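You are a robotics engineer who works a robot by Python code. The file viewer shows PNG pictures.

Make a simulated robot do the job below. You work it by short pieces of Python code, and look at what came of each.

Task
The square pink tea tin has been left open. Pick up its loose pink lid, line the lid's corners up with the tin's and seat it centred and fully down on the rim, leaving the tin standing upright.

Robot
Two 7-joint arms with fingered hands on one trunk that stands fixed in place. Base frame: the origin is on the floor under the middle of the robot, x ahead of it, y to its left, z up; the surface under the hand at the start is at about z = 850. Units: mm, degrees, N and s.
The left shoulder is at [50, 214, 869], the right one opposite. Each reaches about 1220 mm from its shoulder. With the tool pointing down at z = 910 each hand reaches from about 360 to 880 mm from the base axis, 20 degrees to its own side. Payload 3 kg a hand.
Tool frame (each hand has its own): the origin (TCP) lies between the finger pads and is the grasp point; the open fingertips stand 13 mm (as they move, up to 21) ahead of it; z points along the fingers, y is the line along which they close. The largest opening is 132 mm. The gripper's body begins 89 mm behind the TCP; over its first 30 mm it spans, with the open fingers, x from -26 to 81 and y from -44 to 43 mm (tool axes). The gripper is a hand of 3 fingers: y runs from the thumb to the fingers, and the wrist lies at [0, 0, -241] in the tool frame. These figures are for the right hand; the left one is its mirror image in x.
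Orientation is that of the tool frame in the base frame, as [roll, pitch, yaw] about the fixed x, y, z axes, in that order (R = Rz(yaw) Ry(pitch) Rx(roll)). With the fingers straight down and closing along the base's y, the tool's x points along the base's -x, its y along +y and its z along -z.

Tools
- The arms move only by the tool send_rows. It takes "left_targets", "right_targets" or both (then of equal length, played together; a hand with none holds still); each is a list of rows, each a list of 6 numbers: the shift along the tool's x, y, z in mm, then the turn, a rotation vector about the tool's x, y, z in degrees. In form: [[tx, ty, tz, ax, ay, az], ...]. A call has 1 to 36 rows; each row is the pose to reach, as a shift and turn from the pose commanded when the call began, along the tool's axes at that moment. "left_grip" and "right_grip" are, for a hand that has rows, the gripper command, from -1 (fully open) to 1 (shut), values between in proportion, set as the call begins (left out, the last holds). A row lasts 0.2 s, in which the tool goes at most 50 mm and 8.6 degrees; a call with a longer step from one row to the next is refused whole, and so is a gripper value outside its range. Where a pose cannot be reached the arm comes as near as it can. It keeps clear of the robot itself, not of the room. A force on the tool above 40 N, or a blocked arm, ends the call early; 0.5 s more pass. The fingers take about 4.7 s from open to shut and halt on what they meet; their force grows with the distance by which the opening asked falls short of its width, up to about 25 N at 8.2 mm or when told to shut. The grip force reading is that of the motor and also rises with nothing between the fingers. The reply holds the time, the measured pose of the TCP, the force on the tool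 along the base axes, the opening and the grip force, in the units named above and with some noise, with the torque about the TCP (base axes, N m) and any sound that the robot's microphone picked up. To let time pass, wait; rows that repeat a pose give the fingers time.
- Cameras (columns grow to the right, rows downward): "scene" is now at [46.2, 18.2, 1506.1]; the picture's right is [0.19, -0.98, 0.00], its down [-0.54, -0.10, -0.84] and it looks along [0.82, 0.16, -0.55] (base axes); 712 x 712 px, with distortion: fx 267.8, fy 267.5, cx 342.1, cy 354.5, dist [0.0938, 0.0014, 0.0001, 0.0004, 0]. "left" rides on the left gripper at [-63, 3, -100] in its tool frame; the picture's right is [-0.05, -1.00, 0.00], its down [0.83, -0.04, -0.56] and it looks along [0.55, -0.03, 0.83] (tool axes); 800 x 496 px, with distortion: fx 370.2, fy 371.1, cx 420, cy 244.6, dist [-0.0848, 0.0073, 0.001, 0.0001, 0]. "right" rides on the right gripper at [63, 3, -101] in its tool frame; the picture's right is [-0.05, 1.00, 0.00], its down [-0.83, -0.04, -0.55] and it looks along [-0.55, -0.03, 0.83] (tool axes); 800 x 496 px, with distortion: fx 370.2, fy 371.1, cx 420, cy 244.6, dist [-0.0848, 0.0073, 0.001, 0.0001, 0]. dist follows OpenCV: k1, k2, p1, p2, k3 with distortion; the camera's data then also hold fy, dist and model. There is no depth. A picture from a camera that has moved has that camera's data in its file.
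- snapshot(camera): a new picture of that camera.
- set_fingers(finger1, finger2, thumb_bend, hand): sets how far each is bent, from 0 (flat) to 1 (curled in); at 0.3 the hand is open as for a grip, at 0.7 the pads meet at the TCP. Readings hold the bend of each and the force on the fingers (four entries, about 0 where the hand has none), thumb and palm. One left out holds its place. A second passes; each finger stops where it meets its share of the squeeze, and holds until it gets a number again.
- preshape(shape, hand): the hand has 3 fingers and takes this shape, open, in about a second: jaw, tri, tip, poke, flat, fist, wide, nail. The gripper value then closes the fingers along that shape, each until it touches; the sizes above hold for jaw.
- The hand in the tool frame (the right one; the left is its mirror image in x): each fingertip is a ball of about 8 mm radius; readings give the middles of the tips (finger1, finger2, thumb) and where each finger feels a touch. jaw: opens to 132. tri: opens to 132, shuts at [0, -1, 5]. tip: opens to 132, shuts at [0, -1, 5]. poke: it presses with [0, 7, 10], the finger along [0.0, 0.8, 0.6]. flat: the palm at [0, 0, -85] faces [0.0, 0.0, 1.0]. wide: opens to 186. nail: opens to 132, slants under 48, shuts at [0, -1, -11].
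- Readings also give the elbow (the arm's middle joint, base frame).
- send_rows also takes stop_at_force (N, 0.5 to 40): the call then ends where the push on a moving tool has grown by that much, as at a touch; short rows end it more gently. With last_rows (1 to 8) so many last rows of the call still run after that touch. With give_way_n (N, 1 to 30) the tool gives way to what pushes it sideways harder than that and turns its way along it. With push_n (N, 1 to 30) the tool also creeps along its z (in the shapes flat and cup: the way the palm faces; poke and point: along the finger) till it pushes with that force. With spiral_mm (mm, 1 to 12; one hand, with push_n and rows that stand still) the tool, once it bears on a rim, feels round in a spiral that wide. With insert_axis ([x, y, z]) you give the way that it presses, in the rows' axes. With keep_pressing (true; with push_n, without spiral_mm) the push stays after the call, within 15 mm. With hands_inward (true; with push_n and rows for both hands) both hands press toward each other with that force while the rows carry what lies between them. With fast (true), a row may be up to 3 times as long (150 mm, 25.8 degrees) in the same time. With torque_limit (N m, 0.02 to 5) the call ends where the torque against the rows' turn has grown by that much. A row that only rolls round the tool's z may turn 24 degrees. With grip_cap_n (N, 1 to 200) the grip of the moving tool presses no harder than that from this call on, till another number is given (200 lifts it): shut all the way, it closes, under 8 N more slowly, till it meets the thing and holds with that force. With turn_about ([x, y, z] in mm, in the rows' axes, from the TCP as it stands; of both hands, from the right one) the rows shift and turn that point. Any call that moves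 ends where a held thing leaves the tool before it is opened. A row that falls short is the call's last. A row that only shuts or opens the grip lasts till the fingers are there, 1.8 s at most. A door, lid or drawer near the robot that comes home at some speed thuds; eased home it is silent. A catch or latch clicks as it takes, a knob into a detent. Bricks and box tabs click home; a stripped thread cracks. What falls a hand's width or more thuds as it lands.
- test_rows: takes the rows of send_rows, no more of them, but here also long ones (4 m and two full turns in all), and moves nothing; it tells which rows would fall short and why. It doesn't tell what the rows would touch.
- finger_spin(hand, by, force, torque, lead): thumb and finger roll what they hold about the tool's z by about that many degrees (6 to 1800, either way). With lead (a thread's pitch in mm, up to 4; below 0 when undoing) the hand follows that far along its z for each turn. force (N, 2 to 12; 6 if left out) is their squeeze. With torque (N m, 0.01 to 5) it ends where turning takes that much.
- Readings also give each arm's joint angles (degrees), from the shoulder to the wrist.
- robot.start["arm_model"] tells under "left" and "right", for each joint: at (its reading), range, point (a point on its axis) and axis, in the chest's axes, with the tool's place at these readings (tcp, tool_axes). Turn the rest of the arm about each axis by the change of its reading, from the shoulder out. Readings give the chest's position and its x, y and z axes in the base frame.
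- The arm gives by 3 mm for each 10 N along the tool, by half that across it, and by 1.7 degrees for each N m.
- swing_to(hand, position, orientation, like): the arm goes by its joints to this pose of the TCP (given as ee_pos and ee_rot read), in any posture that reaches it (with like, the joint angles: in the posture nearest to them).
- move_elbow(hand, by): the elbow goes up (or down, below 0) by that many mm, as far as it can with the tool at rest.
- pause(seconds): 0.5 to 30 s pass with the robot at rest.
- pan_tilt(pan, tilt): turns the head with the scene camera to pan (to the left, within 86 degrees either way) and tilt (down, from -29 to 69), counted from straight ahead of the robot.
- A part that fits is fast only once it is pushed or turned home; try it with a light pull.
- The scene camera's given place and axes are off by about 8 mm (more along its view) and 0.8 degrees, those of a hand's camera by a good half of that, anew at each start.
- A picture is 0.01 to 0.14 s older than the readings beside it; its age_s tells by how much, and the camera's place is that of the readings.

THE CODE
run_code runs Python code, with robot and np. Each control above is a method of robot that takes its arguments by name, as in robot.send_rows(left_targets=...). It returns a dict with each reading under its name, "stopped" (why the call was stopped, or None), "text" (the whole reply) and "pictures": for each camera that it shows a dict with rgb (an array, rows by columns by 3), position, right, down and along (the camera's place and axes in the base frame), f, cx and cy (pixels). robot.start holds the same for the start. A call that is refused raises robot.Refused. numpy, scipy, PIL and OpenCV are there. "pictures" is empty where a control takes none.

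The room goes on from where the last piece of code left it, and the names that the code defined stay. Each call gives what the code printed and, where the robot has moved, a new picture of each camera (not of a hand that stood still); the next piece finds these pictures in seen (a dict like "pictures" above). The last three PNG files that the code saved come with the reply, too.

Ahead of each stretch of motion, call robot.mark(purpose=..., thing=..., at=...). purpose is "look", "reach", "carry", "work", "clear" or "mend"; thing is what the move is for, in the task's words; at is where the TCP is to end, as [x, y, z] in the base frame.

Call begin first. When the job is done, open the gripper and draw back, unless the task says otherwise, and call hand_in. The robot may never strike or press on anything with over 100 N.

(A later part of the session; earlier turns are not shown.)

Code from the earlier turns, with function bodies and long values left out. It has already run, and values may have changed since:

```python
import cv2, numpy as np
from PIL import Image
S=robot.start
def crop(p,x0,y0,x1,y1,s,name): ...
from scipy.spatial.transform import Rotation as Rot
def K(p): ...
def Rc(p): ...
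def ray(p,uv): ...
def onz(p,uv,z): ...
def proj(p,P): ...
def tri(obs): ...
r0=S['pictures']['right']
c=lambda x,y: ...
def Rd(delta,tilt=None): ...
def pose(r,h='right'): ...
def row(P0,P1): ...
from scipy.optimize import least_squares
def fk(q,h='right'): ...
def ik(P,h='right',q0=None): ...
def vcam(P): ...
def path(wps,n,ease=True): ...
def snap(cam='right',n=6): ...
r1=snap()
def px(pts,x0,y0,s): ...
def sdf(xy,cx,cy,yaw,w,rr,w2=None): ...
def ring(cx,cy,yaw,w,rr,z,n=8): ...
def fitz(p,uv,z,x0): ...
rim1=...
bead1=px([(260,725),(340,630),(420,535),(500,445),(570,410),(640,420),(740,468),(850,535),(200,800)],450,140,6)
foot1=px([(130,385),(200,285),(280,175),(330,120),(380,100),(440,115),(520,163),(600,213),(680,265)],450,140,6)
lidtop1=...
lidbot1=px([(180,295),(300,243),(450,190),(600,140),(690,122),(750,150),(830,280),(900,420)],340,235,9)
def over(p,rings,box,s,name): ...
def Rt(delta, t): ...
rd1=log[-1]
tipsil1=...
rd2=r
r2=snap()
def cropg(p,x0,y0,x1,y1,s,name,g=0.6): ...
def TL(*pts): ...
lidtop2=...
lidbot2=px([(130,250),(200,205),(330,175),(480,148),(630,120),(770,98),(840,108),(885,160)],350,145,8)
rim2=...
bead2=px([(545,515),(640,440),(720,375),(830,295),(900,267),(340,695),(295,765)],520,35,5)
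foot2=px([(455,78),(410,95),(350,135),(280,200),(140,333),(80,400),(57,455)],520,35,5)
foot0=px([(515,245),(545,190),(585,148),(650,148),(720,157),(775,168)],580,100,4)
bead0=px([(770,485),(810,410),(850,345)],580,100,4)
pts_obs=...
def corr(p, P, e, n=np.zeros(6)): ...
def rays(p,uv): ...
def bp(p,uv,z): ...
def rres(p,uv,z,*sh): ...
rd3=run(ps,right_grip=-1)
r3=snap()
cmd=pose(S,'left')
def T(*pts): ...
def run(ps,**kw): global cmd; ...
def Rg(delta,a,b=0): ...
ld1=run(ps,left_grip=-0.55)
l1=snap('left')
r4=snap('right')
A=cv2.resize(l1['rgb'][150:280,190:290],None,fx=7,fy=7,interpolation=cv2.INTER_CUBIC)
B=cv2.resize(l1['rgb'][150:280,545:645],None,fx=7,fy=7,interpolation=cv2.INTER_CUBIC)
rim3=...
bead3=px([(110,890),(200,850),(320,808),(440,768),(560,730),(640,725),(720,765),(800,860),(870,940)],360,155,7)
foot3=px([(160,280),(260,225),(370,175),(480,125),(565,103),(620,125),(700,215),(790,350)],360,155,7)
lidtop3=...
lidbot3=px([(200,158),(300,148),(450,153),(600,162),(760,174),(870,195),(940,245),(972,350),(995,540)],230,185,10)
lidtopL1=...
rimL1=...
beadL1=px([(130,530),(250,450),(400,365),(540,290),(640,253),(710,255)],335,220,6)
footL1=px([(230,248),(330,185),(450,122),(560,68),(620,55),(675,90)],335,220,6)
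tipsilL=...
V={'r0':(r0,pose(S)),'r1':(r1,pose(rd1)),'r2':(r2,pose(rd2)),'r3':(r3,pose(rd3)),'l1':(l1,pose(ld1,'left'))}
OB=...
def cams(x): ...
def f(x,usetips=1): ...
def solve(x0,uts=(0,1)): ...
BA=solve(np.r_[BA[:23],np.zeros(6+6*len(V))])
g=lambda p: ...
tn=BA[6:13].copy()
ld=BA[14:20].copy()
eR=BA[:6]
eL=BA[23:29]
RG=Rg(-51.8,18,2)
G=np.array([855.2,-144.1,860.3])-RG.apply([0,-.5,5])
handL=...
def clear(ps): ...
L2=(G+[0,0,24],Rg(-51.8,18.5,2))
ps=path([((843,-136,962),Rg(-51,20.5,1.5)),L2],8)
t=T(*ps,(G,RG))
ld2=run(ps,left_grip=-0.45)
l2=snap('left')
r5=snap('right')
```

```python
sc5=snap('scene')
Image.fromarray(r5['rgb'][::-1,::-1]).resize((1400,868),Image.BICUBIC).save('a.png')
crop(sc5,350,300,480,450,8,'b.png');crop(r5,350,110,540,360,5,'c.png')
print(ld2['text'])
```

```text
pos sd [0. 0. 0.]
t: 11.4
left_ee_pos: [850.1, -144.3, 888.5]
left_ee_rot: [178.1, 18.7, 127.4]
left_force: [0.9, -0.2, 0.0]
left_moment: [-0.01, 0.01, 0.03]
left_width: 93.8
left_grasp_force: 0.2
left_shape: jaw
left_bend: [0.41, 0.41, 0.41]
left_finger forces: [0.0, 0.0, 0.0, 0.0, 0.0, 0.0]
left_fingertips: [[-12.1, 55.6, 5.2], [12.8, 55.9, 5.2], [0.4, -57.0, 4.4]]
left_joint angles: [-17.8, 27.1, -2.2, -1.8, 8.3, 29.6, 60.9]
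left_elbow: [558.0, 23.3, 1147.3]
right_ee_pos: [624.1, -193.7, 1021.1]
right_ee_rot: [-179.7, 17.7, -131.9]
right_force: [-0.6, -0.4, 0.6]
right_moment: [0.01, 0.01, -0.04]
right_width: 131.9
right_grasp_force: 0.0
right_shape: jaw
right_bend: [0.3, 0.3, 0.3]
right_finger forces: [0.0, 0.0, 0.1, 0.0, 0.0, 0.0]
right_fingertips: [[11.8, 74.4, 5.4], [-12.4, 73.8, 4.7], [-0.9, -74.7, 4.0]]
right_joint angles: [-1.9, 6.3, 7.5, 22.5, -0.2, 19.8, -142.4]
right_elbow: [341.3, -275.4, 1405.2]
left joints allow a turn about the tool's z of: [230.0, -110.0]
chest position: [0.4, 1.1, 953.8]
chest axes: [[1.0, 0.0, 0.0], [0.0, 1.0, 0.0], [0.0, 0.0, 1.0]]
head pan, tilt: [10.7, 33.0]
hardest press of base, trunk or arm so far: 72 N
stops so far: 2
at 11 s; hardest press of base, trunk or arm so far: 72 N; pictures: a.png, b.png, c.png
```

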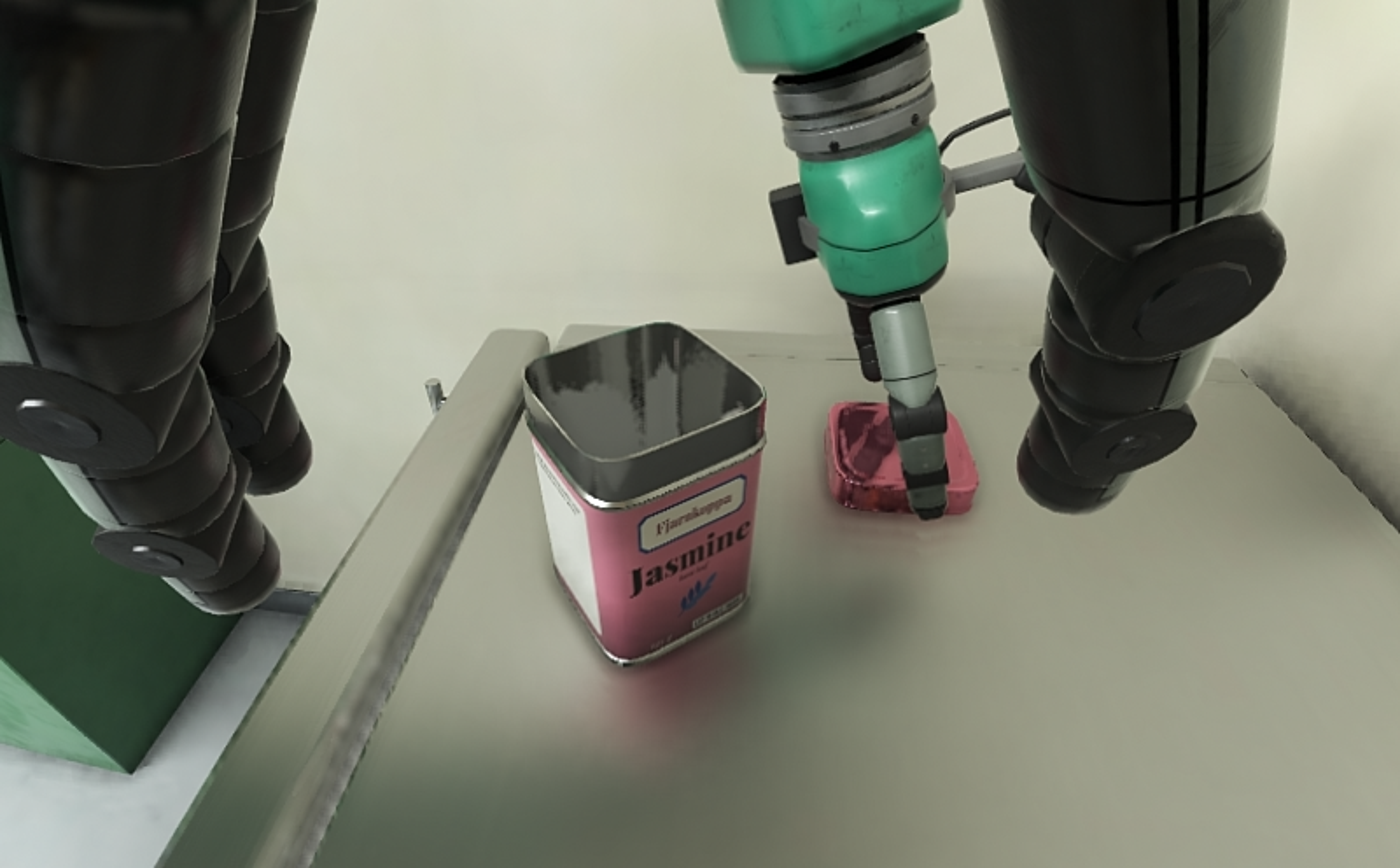

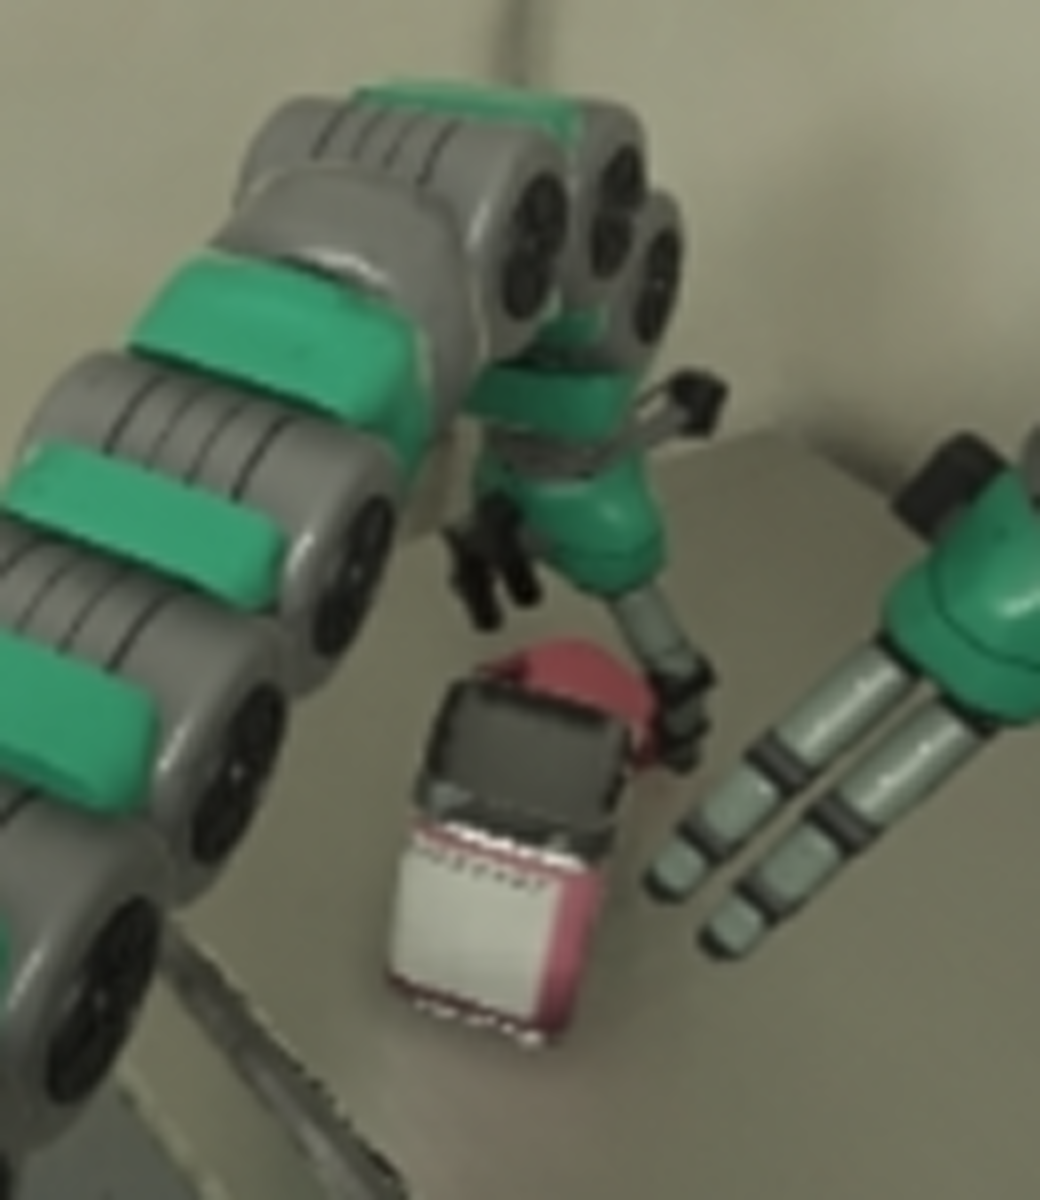

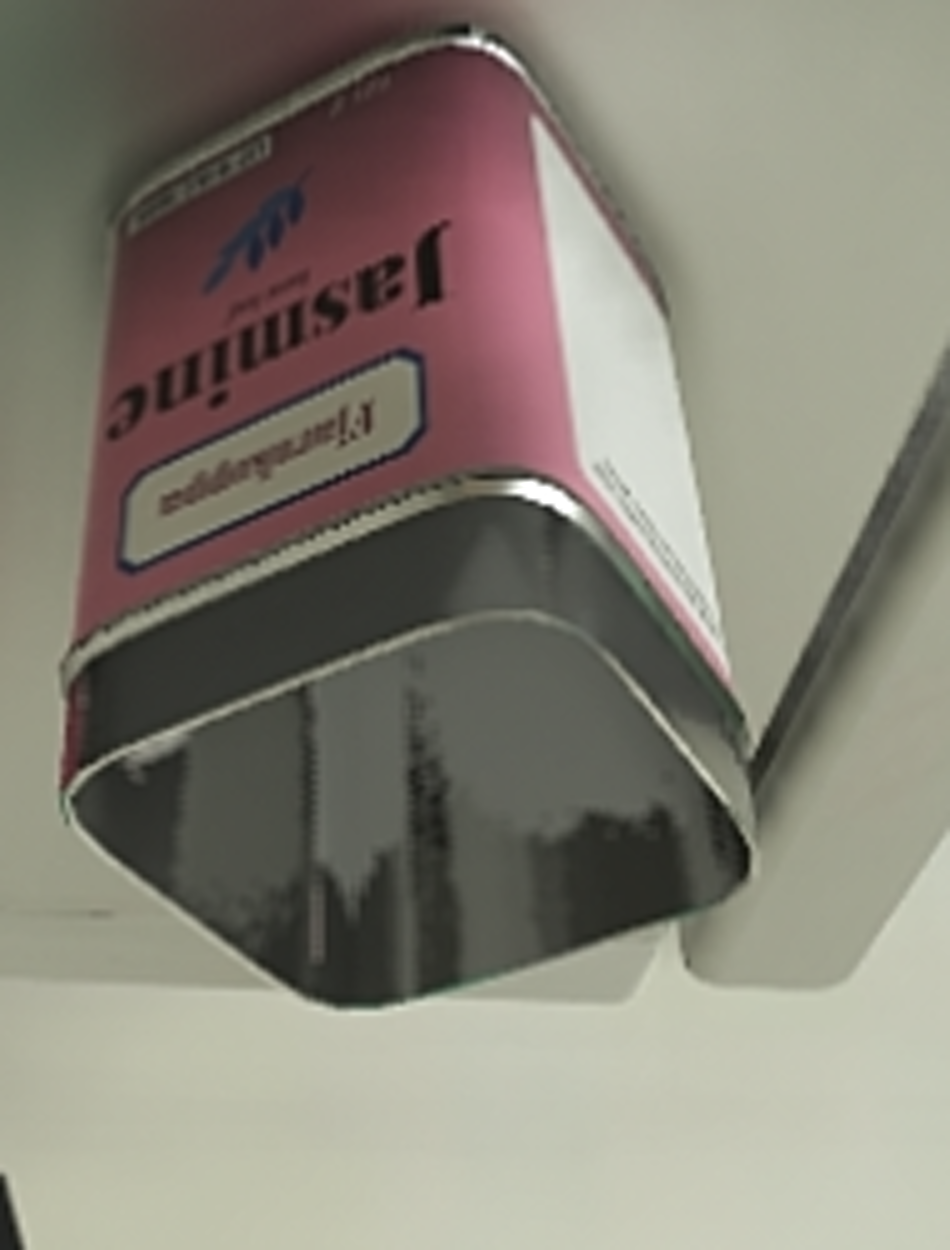

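```python
rim5=px([(160,735),(280,688),(400,640),(470,616),(535,613),(590,643),(650,720),(710,797),(752,855),(745,888),(680,918),(560,955),(440,995),(350,1010),(305,1000),(220,938),(130,872),(70,822),(66,793),(100,762)],350,110,5)
bead5=px([(100,650),(200,600),(300,553),(400,508),(470,487),(540,492),(600,540),(670,630),(730,715)],350,110,5)
foot5=px([(150,175),(240,125),(340,72),(420,42),(465,35),(510,62),(570,145),(630,240)],350,110,5)
c5=corr(r5,pose(ld2),eR,BA[29:].reshape(-1,6)[3])
def fit_tin(c,rim,bead,foot,x0):
    def g(x): return np.r_[rres(c,rim,tn[5]+x[3],*x[:3],tn[3],tn[4]),rres(c,bead,tn[6]+x[3],*x[:3],tn[3]+1.6,tn[4]+.8),rres(c,foot,BA[13]+2+x[3],*x[:3],tn[3]+1.6,tn[4]+.8)]
    s=least_squares(g,x0);return s.x,np.std(s.fun)
tnew,e=fit_tin(c5,rim5,bead5,foot5,[700,-100,-15,0]);print(tnew,e,'moved',tnew[:2]-tn[:2],np.linalg.norm(tnew[:2]-tn[:2]))
def pink_outline(p,seed,thr=None):
    im=p['rgb'].astype(np.float32);k=(im[...,0]-im[...,1])/(im[...,0]+im[...,1]+8)
    k4=cv2.resize(k,None,fx=4,fy=4,interpolation=cv2.INTER_CUBIC)
    m=(k4>(thr or .14)).astype(np.uint8);m=cv2.morphologyEx(m,cv2.MORPH_CLOSE,np.ones((15,15),np.uint8))
    cs,_=cv2.findContours(m,cv2.RETR_EXTERNAL,cv2.CHAIN_APPROX_NONE)
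    c=max(cs,key=lambda c:cv2.pointPolygonTest(c,(seed[0]*4.,seed[1]*4.),True))
    return (c[::20,0]+.5)/4-.5
ol2=pink_outline(l2,(400,200))
cl2=corr(l2,pose(ld2,'left'),eL)
s=least_squares(lambda x:rres(cl2,ol2,x[4],x[0],x[1],x[2],ld[3],x[3]),[*ld[:3],14,867],loss='soft_l1',f_scale=.5);print(s.x,np.std(s.fun))
over(cl2,[ring(*ld),ring(*s.x[:3],ld[3],*s.x[3:]),ring(*tnew[:3],tn[3]+1.6,tn[4]+.8,851)],(280,90,640,496),3,'a.png')
```

```text
[ 700.37 -103.6   -13.3    -1.33] 0.741306304812187 moved [-36.18 -38.28] 52.673751221863135
[ 857.39 -143.36   38.15   14.96  866.75] 0.4608641837783665
at 11 s; hardest press of base, trunk or arm so far: 72 N; pictures: a.png
```

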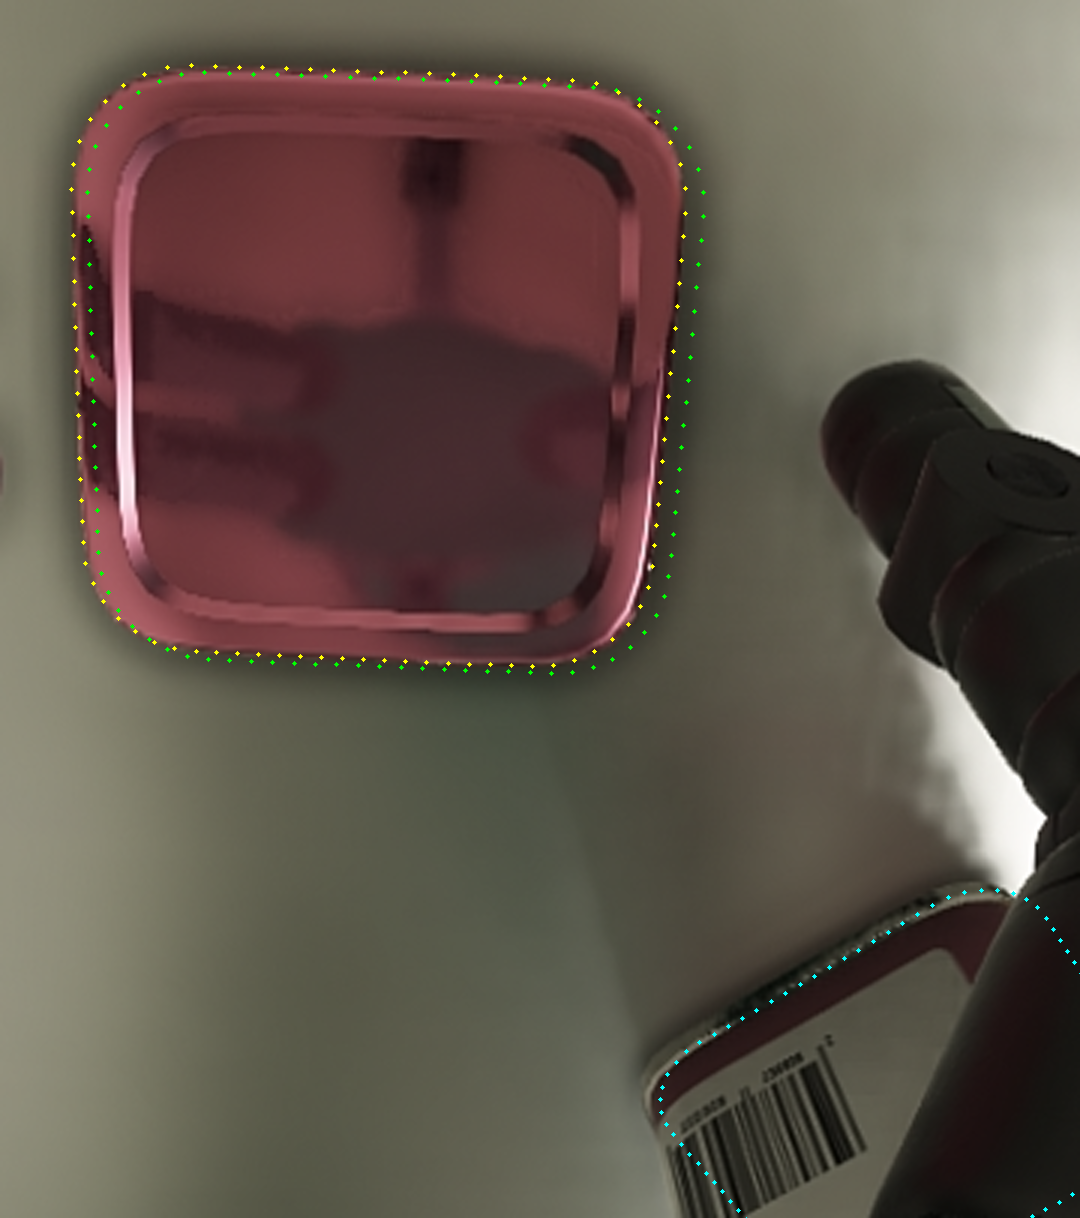

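```python
tn_old=tn.copy();tn[:3]=tnew[:3]
cmd=(pose(ld2,'left')[0],cmd[1])
G=np.array([856.9,-143.5,860.0])-RG.apply([0,-.5,5])
ps=path([(G+[-1,-.3,11],RG),(G,RG)],5,ease=False)
t=T(*ps);print(t);assert t.startswith('every')
robot.mark(purpose='reach',thing='pink lid',at=list(map(float,G)))
ld3=run(ps,stop_at_force=3);print(cmd[0])
l3=snap('left');r6=snap('right')
crop(r6,200,150,400,330,5,'a.png')
```

```text
every row is in reach
stopped: stopped in row 5 (left hand): the force on the tool changed by as much as was asked; the commanded pose now lies on the row's line, as far along as the tool got
t: 13.3
left_ee_pos: [858.3, -141.2, 865.4]
left_ee_rot: [178.0, 18.0, 127.3]
left_force: [-0.6, -0.4, -0.1]
left_moment: [-0.04, 0.0, 0.03]
left_width: 93.9
left_grasp_force: 0.1
left_shape: jaw
left_bend: [0.41, 0.41, 0.41]
left_finger forces: [0.0, 0.0, 0.0, 0.1, 0.0, 0.0]
left_fingertips: [[-12.1, 55.6, 5.2], [12.8, 55.9, 5.2], [0.4, -57.0, 4.4]]
left_joint angles: [-21.2, 29.3, 0.4, -4.5, 7.8, 31.2, 59.7]
left_elbow: [566.7, 17.0, 1111.5]
left joints allow a turn about the tool's z of: [230.0, -110.0]
hardest press of base, trunk or arm so far: 72 N
stops so far: 2
stopped in row 5 (left hand): the force on the tool changed by as much as was asked; the commanded pose now lies on the row's line, as far along as the tool got
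[ 858.3 -141.2  865.4]
pos sd [0. 0. 0.]
pos sd [0. 0. 0.]
at 13 s; hardest press of base, trunk or arm so far: 72 N; pictures: scene, left, a.png
```

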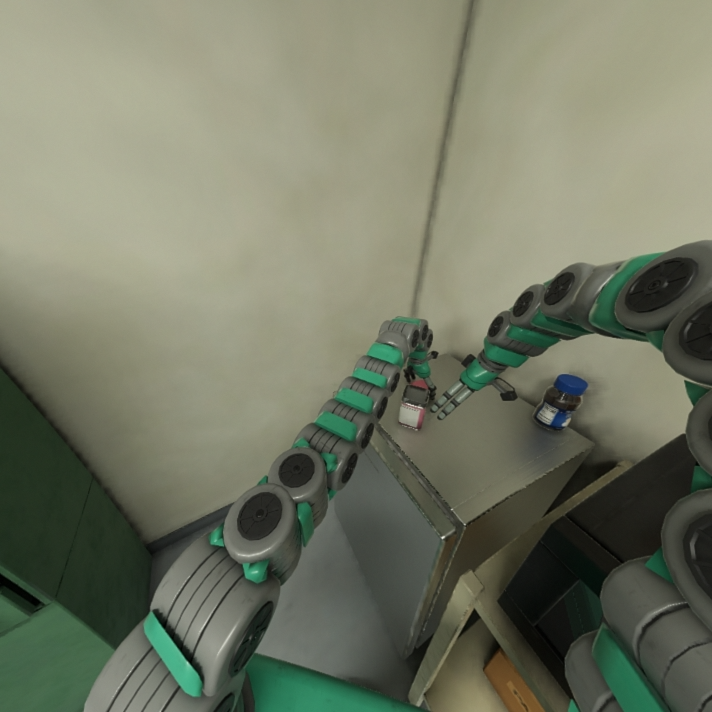

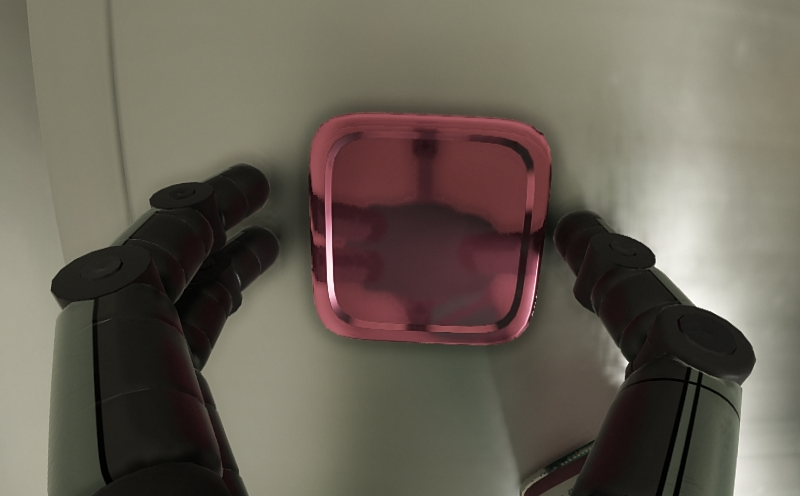

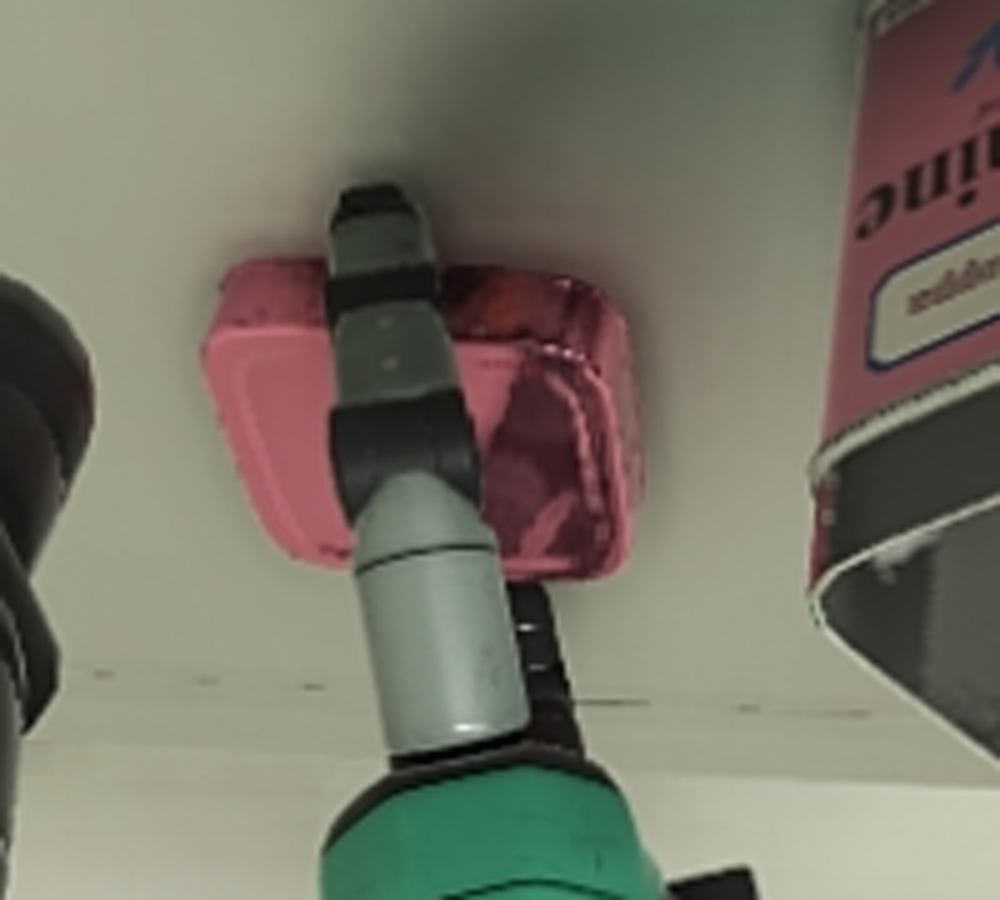

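```python
def fit_lid(p,rd,x0,seed=(420,230)):
    ol=pink_outline(p,seed);c=corr(p,pose(rd,'left'),eL)
    s=least_squares(lambda x:rres(c,ol,x[3],x[0],x[1],x[2],ld[3],14.9),x0,loss='cauchy',f_scale=.7);return s.x,np.median(np.abs(s.fun))
x,e=fit_lid(l3,ld3,[*ld[:3],867]);print(x,e)
P=pose(ld3,'left');print('lid in tool',P[1].inv().apply(np.array([x[0],x[1],860.3])-P[0]))
sh=-2.3*np.array([np.cos(np.radians(38.2)),np.sin(np.radians(38.2)),0])
ps=[(cmd[0]+sh*k,cmd[1]) for k in(.5,1,1,1,1,1,1)]
robot.mark(purpose='reach',thing='pink lid',at=list(map(float,ps[-1][0])))
ld4=run(ps,left_grip=1,grip_cap_n=15)
l4=snap('left');r7=snap('right')
print(fit_lid(l4,ld4,x))
crop(r7,200,150,400,330,5,'a.png')
```

```text
[ 856.16 -142.96   38.16  867.76] 0.2692634243375767
lid in tool [ 1.48 -2.94  4.78]
stopped: None
t: 14.9
left_ee_pos: [856.9, -142.1, 867.8]
left_ee_rot: [177.9, 18.1, 127.3]
left_force: [0.4, 1.7, 0.4]
left_mean force: [-0.22, 0.03, 0.22]
left_moment: [0.03, -0.08, 0.01]
left_width: 73.9
left_grasp_force: 14.8
left_shape: jaw
left_bend: [0.48, 0.48, 0.47]
left_finger forces: [7.1, 7.8, 0.0, 0.0, 14.2, 0.0]
left_fingertips: [[-12.0, 43.8, 4.6], [12.1, 44.3, 5.6], [-0.4, -48.3, 3.7]]
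left_touch: [[-11.6, 38.9, 7.5], [12.7, 38.7, 5.3], [-0.5, -43.3, 4.2]]
left_joint angles: [-21.2, 28.3, 0.2, -2.9, 7.6, 30.0, 59.5]
left_elbow: [561.8, 17.6, 1125.7]
left joints allow a turn about the tool's z of: [230.0, -110.0]
hardest press of base, trunk or arm so far: 72 N
stops so far: 2
pos sd [0. 0. 0.]
pos sd [0. 0. 0.]
(array([ 855.29, -143.48,   38.08,  867.19]), np.float64(0.5845732194051296))
at 15 s; hardest press of base, trunk or arm so far: 72 N; pictures: scene, left, a.png
```

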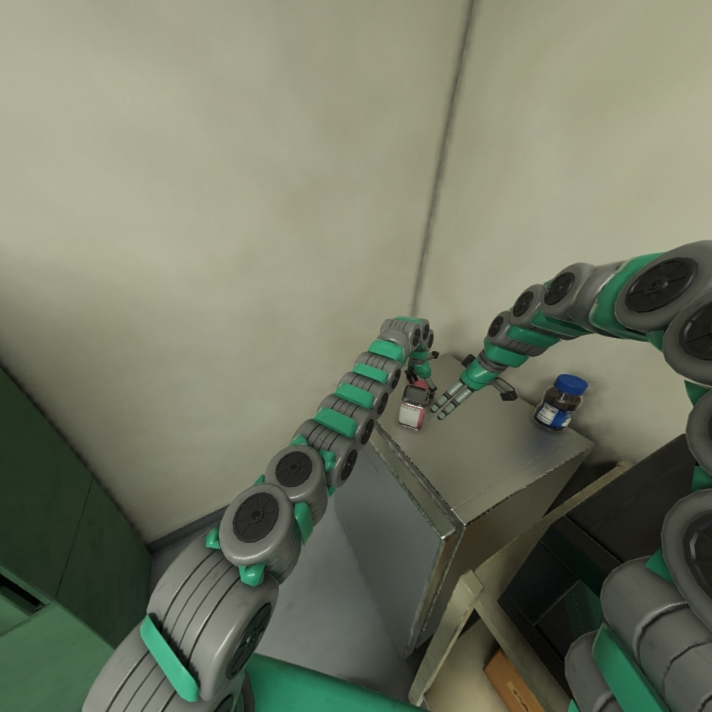

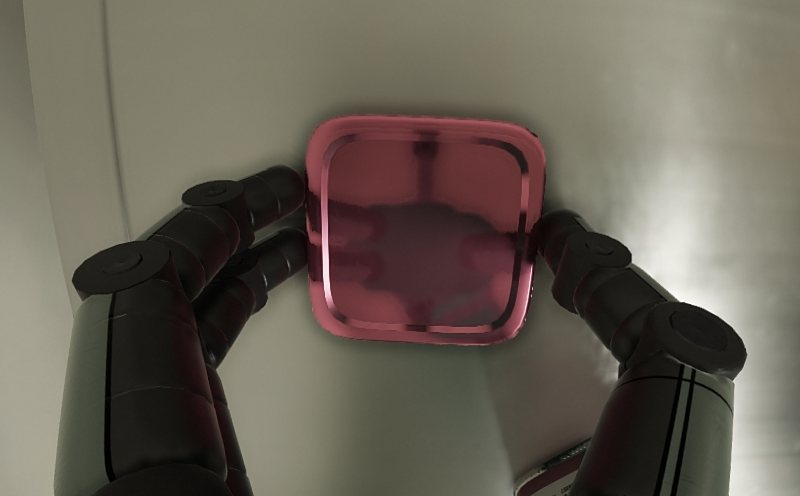

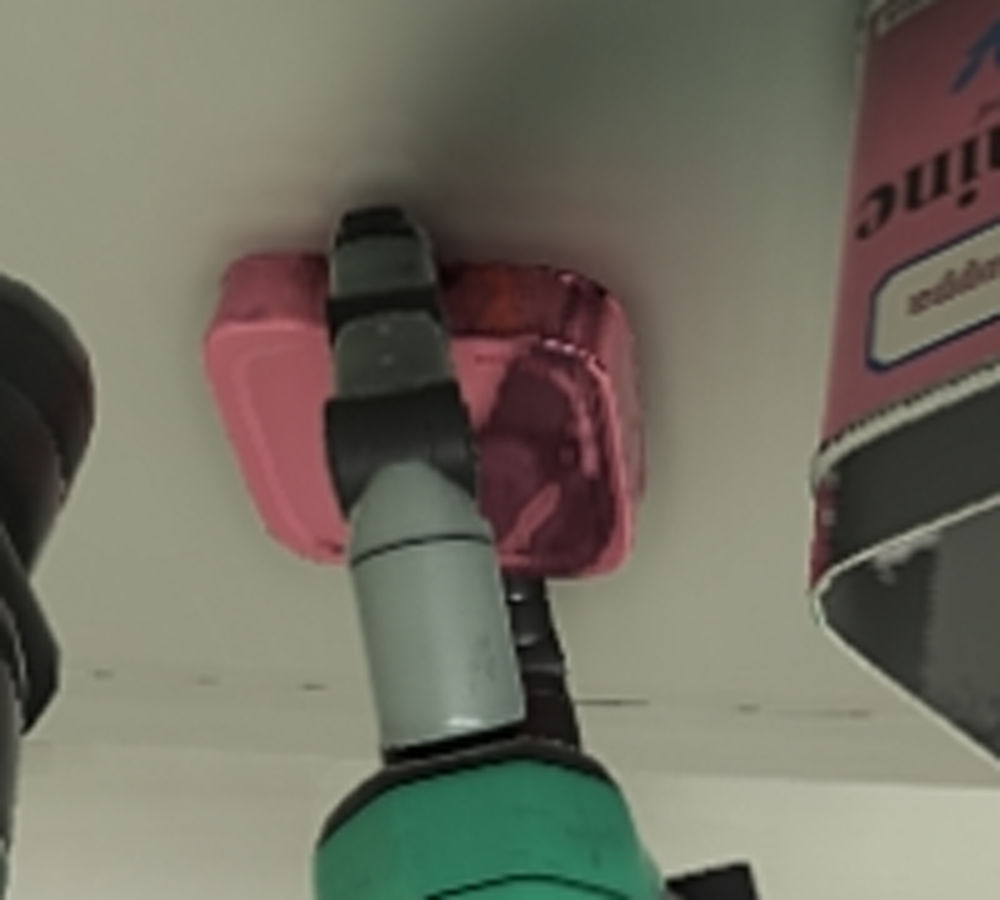

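```python
P4=pose(ld4,'left');cmd=(P4[0],Rot.from_euler('xyz',[177.95,18.05,127.3],degrees=True))
lid_t=cmd[1].inv().apply(np.array([855.3,-143.5,867.6])-cmd[0]);lid_R=cmd[1].inv()*Rot.from_euler('z',38.1-90,degrees=True)
def hand_for(top,yaw):
    R=Rot.from_euler('z',yaw,degrees=True)*lid_R.inv();return (np.array(top,float)-R.apply(lid_t),R)
A0=hand_for((851,-142,900),-51);A1=hand_for((815,-133,975),-40);A2=hand_for((755,-118,1002),-24);A3=hand_for((tn[0],tn[1],992),tn[2])
ps=path([A0,A1,A2,A3],14)
for p in ps:
    top=p[0]+p[1].apply(lid_t);yaw=(p[1]*lid_R).as_euler('xyz',degrees=True)[2]
    H=ring(top[0],top[1],yaw,76,14,top[2]-20)
    print(top,round(yaw),round(np.hypot(np.maximum(sdf(H,*tn[:5]),0),np.maximum(H[:,2]-963,0)).min()))
print(clear(ps));print(T(*ps))
for d in(0,15,30,45,60):print(d,T(A1,A2,hand_for((tn[0]-.5*d,tn[1]-.87*d,992),tn[2]),hand_for((tn[0]-.5*d,tn[1]-.87*d,963),tn[2]))[:200])
```

```text
[ 854.49 -143.19  875.18] -52 75
[ 853.04 -142.66  887.18] -51 74
[ 850.45 -141.84  902.86] -51 71
[ 845.82 -140.6   921.39] -48 66
[ 838.26 -138.71  941.34] -45 59
[ 827.03 -135.95  960.9 ] -42 48
[ 811.64 -132.18  978.12] -39 33
[ 792.57 -127.49  991.27] -33 16
[ 771.87 -122.3   999.35] -28 16
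[ 751.79 -117.17 1002.11] -23 19
[ 733.92 -112.51 1000.64] -20 18
[ 718.98 -108.56  997.38] -17 14
[ 707.58 -105.52  994.17] -15 11
[ 700.37 -103.6   992.  ] -13 9
[36.13 35.01 35.11 39.77 43.35 44.22 39.66 31.31 21.69 19.2  17.74 14.84 12.08 10.34]
every row is in reach
0 every row is in reach
15 every row is in reach
30 every row is in reach
45 every row is in reach
60 every row is in reach
at 15 s; hardest press of base, trunk or arm so far: 72 N; pictures: scene
```

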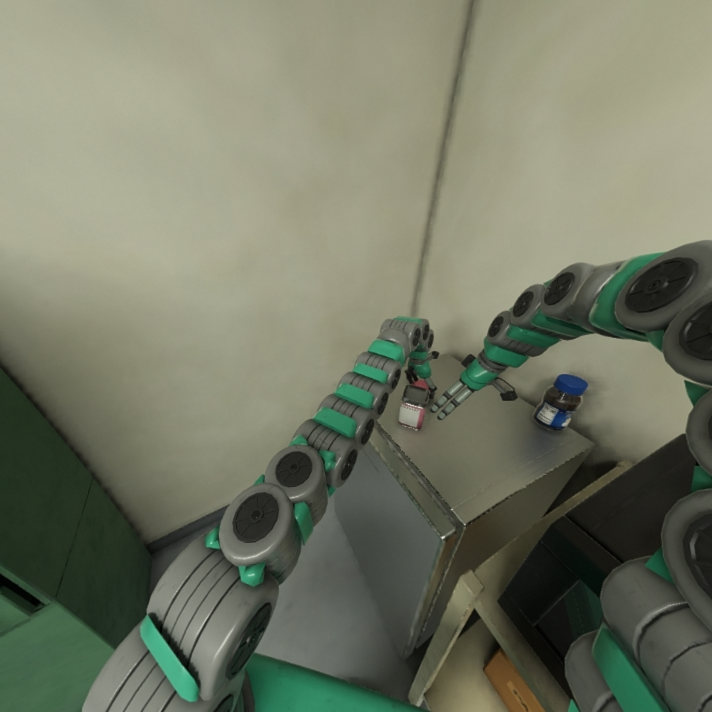

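```python
for d in(75,90,120):print(d,T(A1,A2,hand_for((tn[0]-.5*d,tn[1]-.87*d,992),tn[2]))[:200])
from scipy.spatial import cKDTree
def box(x0,x1,y0,y1,z0,z1): return np.array(np.meshgrid(np.linspace(x0,x1,6),np.linspace(y0,y1,9),np.linspace(z0,z1,7))).reshape(3,-1).T
def cyl(r,z0,z1): return np.array([(r*np.cos(a),r*np.sin(a),z) for a in np.arange(0,6.3,.2) for z in np.linspace(z0,z1,8)])
def model(s): return np.vstack([box(-22,22,40,86,-85,13),box(-12,12,-86,-40,-85,13),box(-28,28,-46,46,-138,-85),box(-s*45,s*85,-20,20,-135,-89),cyl(38,-170,-138),cyl(72,-290,-170)])
PR=pose(ld4);kd=cKDTree(PR[0]+PR[1].apply(model(1)));ML=model(-1)
for p in ps[6:]+[hand_for((tn[0],tn[1],963),tn[2])]:
    d,i=kd.query(p[0]+p[1].apply(ML));j=d.argmin();print(round(d.min()),ML[j],model(1)[i[j]])
```

```text
75 left hand would fall short: row 3 (row 3: the arm would meet the other arm; short by 17.0 mm and 2.0 degrees; no clear posture reaches the last pose from here; it does with the tool turned by [-14.0, 
90 left hand would fall short: row 3 (row 3: the arm would meet the other arm; short by 32.0 mm and 3.0 degrees; no clear posture reaches the last pose from here; it does with the tool turned by [-14.0, 
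120 left hand would fall short: row 3 (row 3: the arm would meet the other arm; short by 61.0 mm and 5.0 degrees; no clear posture reaches the last pose from here; it does with the tool turned by [-14.0, 
69 [ 12.   -86.   -52.33] [-12.  -74.5  13. ]
58 [  20.42  -69.04 -238.57] [ -71.88   -4.2  -170.  ]
43 [   6.3   -71.72 -221.43] [ -71.88   -4.2  -170.  ]
28 [  20.42  -69.04 -221.43] [ -71.28   10.16 -170.  ]
19 [   6.3   -71.72 -221.43] [ -71.28   10.16 -170.  ]
13 [   6.3   -71.72 -221.43] [ -67.84   24.12 -170.  ]
8 [   6.3   -71.72 -221.43] [ -67.84   24.12 -170.  ]
9 [   6.3   -71.72 -221.43] [ -67.84   24.12 -170.  ]
4 [   6.3   -71.72 -255.71] [ -61.7    37.12 -170.  ]
at 15 s; hardest press of base, trunk or arm so far: 72 N; pictures: scene
```

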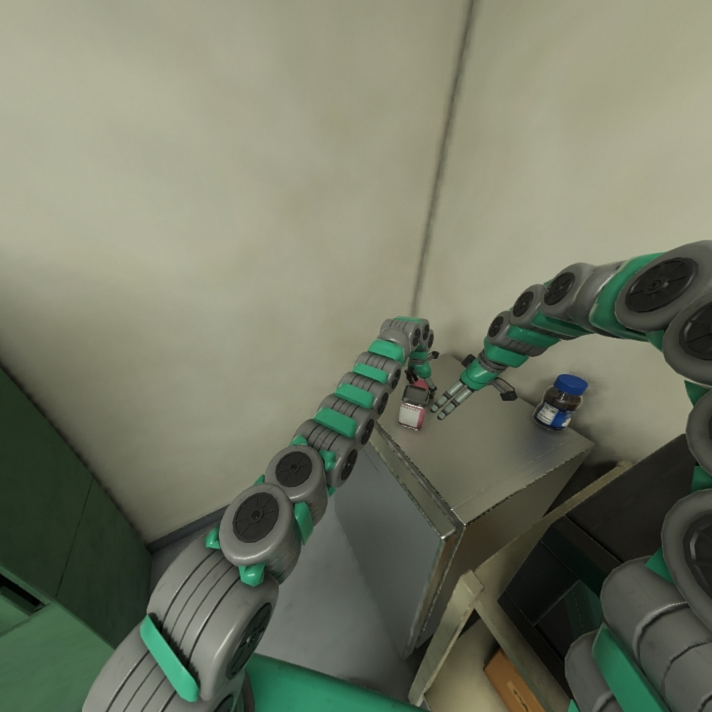

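```python
A3=hand_for((tn[0],tn[1],994),tn[2])
ps=path([A0,hand_for((818,-133,978),-40),hand_for((755,-118,1005),-24),A3],15)
t=T(*ps);print(t);assert t.startswith('every')
robot.mark(purpose='carry',thing='pink lid',at=list(map(float,A3[0])))
ld5=run(ps);print(cmd[0],cmd[1].as_euler('xyz',degrees=True))
l5=snap('left');r8=snap('right')
crop(r8,330,180,550,420,5,'a.png')
```

```text
every row is in reach
stopped: None
t: 18.4
left_ee_pos: [701.7, -104.0, 992.0]
left_ee_rot: [178.1, 18.0, 166.2]
left_force: [-0.6, -0.1, 0.3]
left_moment: [0.02, 0.05, -0.01]
left_width: 73.9
left_grasp_force: 14.7
left_shape: jaw
left_bend: [0.49, 0.49, 0.47]
left_finger forces: [6.8, 7.8, 0.0, 0.0, 15.5, 0.0]
left_fingertips: [[-11.7, 43.2, 4.5], [12.1, 44.3, 5.6], [-0.4, -48.3, 3.7]]
left_touch: [[-11.0, 38.4, 6.9], [11.3, 38.1, 5.3], [-0.1, -43.0, 5.0]]
left_joint angles: [-25.6, 13.2, -2.5, 15.2, -3.0, 21.0, 106.9]
left_elbow: [405.0, 17.1, 1344.5]
left joints allow a turn about the tool's z of: [280.0, -70.0]
hardest press of base, trunk or arm so far: 72 N
stops so far: 2
[ 700.75 -101.51  994.2 ] [177.95  18.05 165.9 ]
pos sd [0. 0. 0.]
pos sd [0. 0. 0.]
at 18 s; hardest press of base, trunk or arm so far: 72 N; pictures: scene, left, a.png
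```

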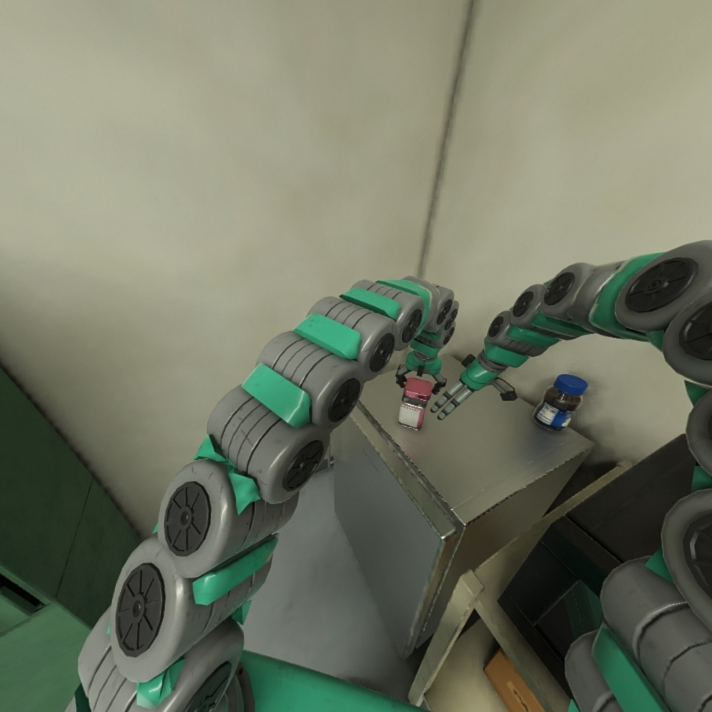

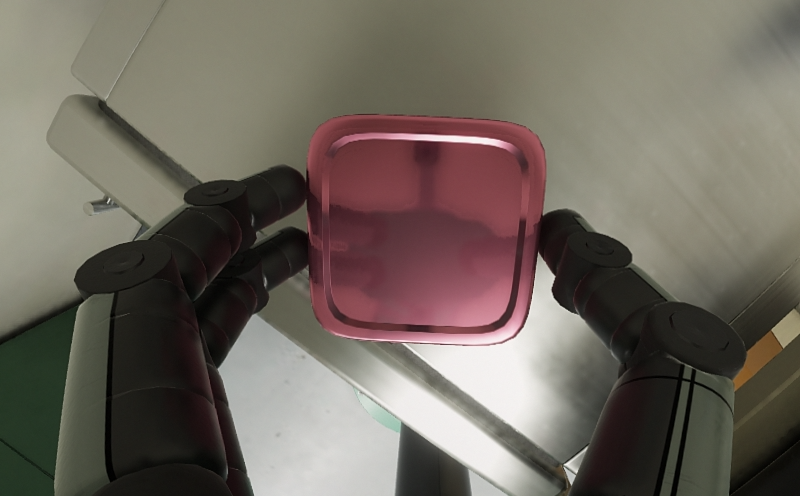

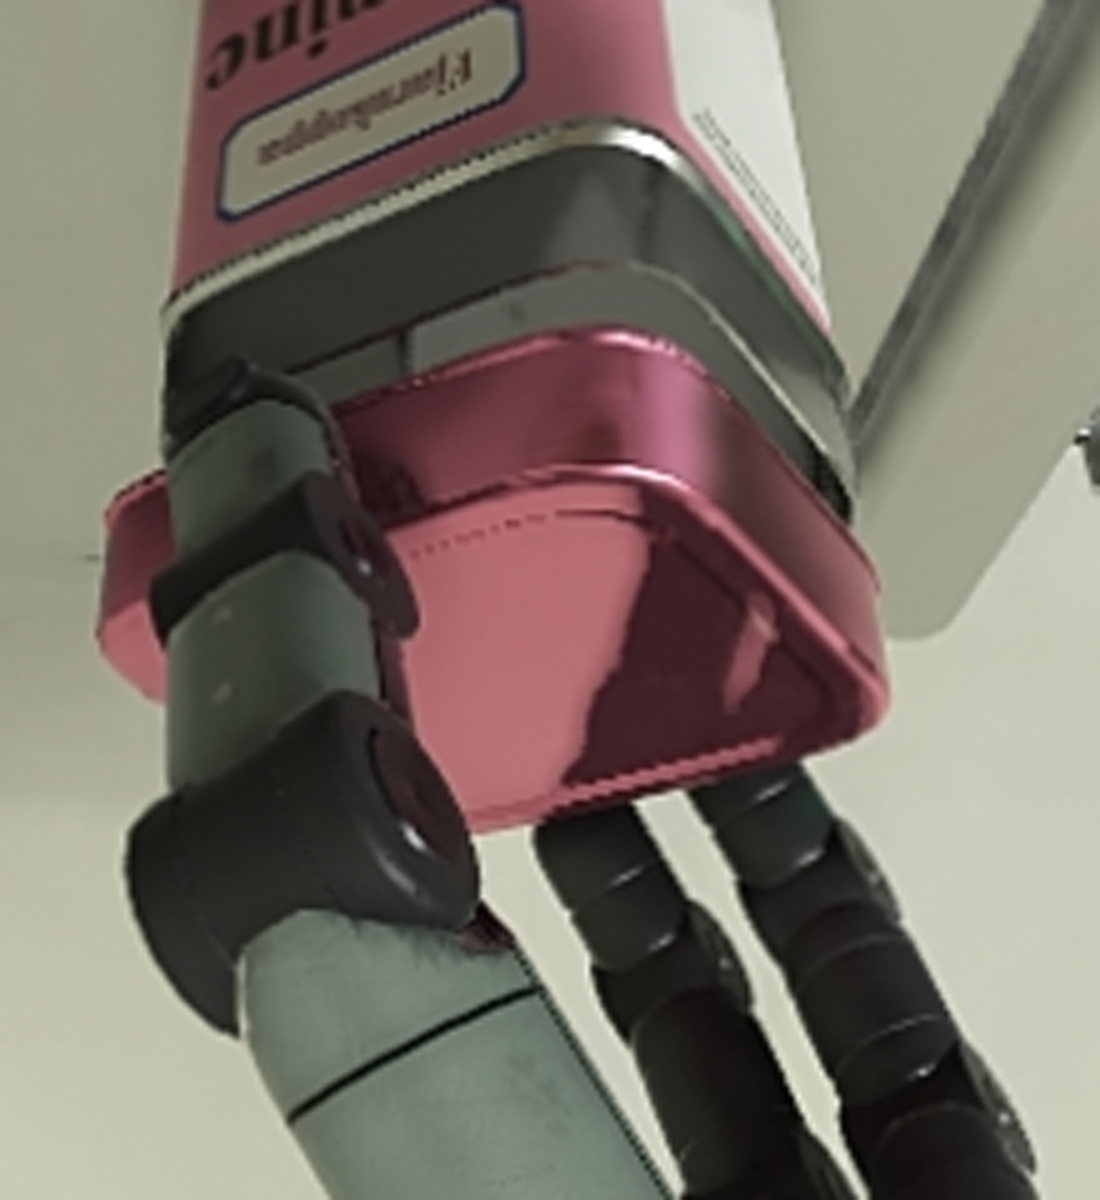

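```python
P5=pose(ld5,'left');topk=P5[0]+P5[1].apply(lid_t);print('kin lid top',topk,(P5[1]*lid_R).as_euler('xyz',degrees=True),ld5['right_ee_pos'],ld5['right_ee_rot'])
g=lambda p:cv2.cvtColor(p['rgb'],cv2.COLOR_RGB2GRAY).astype(np.float32)[110:225,360:500]
W=np.eye(2,3,dtype=np.float32);print('tin shift',cv2.findTransformECC(g(r5),g(r8),W,cv2.MOTION_TRANSLATION)[1][:,2])
def refine(p,pts3,chan,half=3,sign=0):
    uv=proj(p,pts3);t=np.roll(uv,-1,0)-np.roll(uv,1,0);n=np.c_[t[:,1],-t[:,0]];n/=np.linalg.norm(n,axis=1)[:,None]
    n*=np.sign(((uv-uv.mean(0))*n).sum(1))[:,None]
    s=np.arange(-half,half+.01,.1);Q=uv[:,None]+s[None,:,None]*n[:,None]
    from scipy.ndimage import map_coordinates
    v=map_coordinates(chan,[Q[...,1],Q[...,0]],order=3);d=np.gradient(v,axis=1)
    d=np.abs(d) if sign==0 else sign*d
    return Q[np.arange(len(uv)),d.argmax(1)]
over(c5,[ring(*tn[:5],tn[5]+tnew[3]),ring(topk[0],topk[1],-13,75.5,14.6,topk[2]),ring(topk[0],topk[1],-13,76.5,15.1,topk[2]-18)],(340,215,520,360),7,'a.png')
crop(r8,340,215,520,360,8,'b.png')
```

```text
kin lid top [ 701.33 -106.09  991.81] [ -0.14   0.05 -13.05] [624.1, -193.5, 1021.1] [-179.7, 17.7, -131.9]
tin shift [ 0.28 -0.18]
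at 18 s; hardest press of base, trunk or arm so far: 72 N; pictures: a.png, b.png
```

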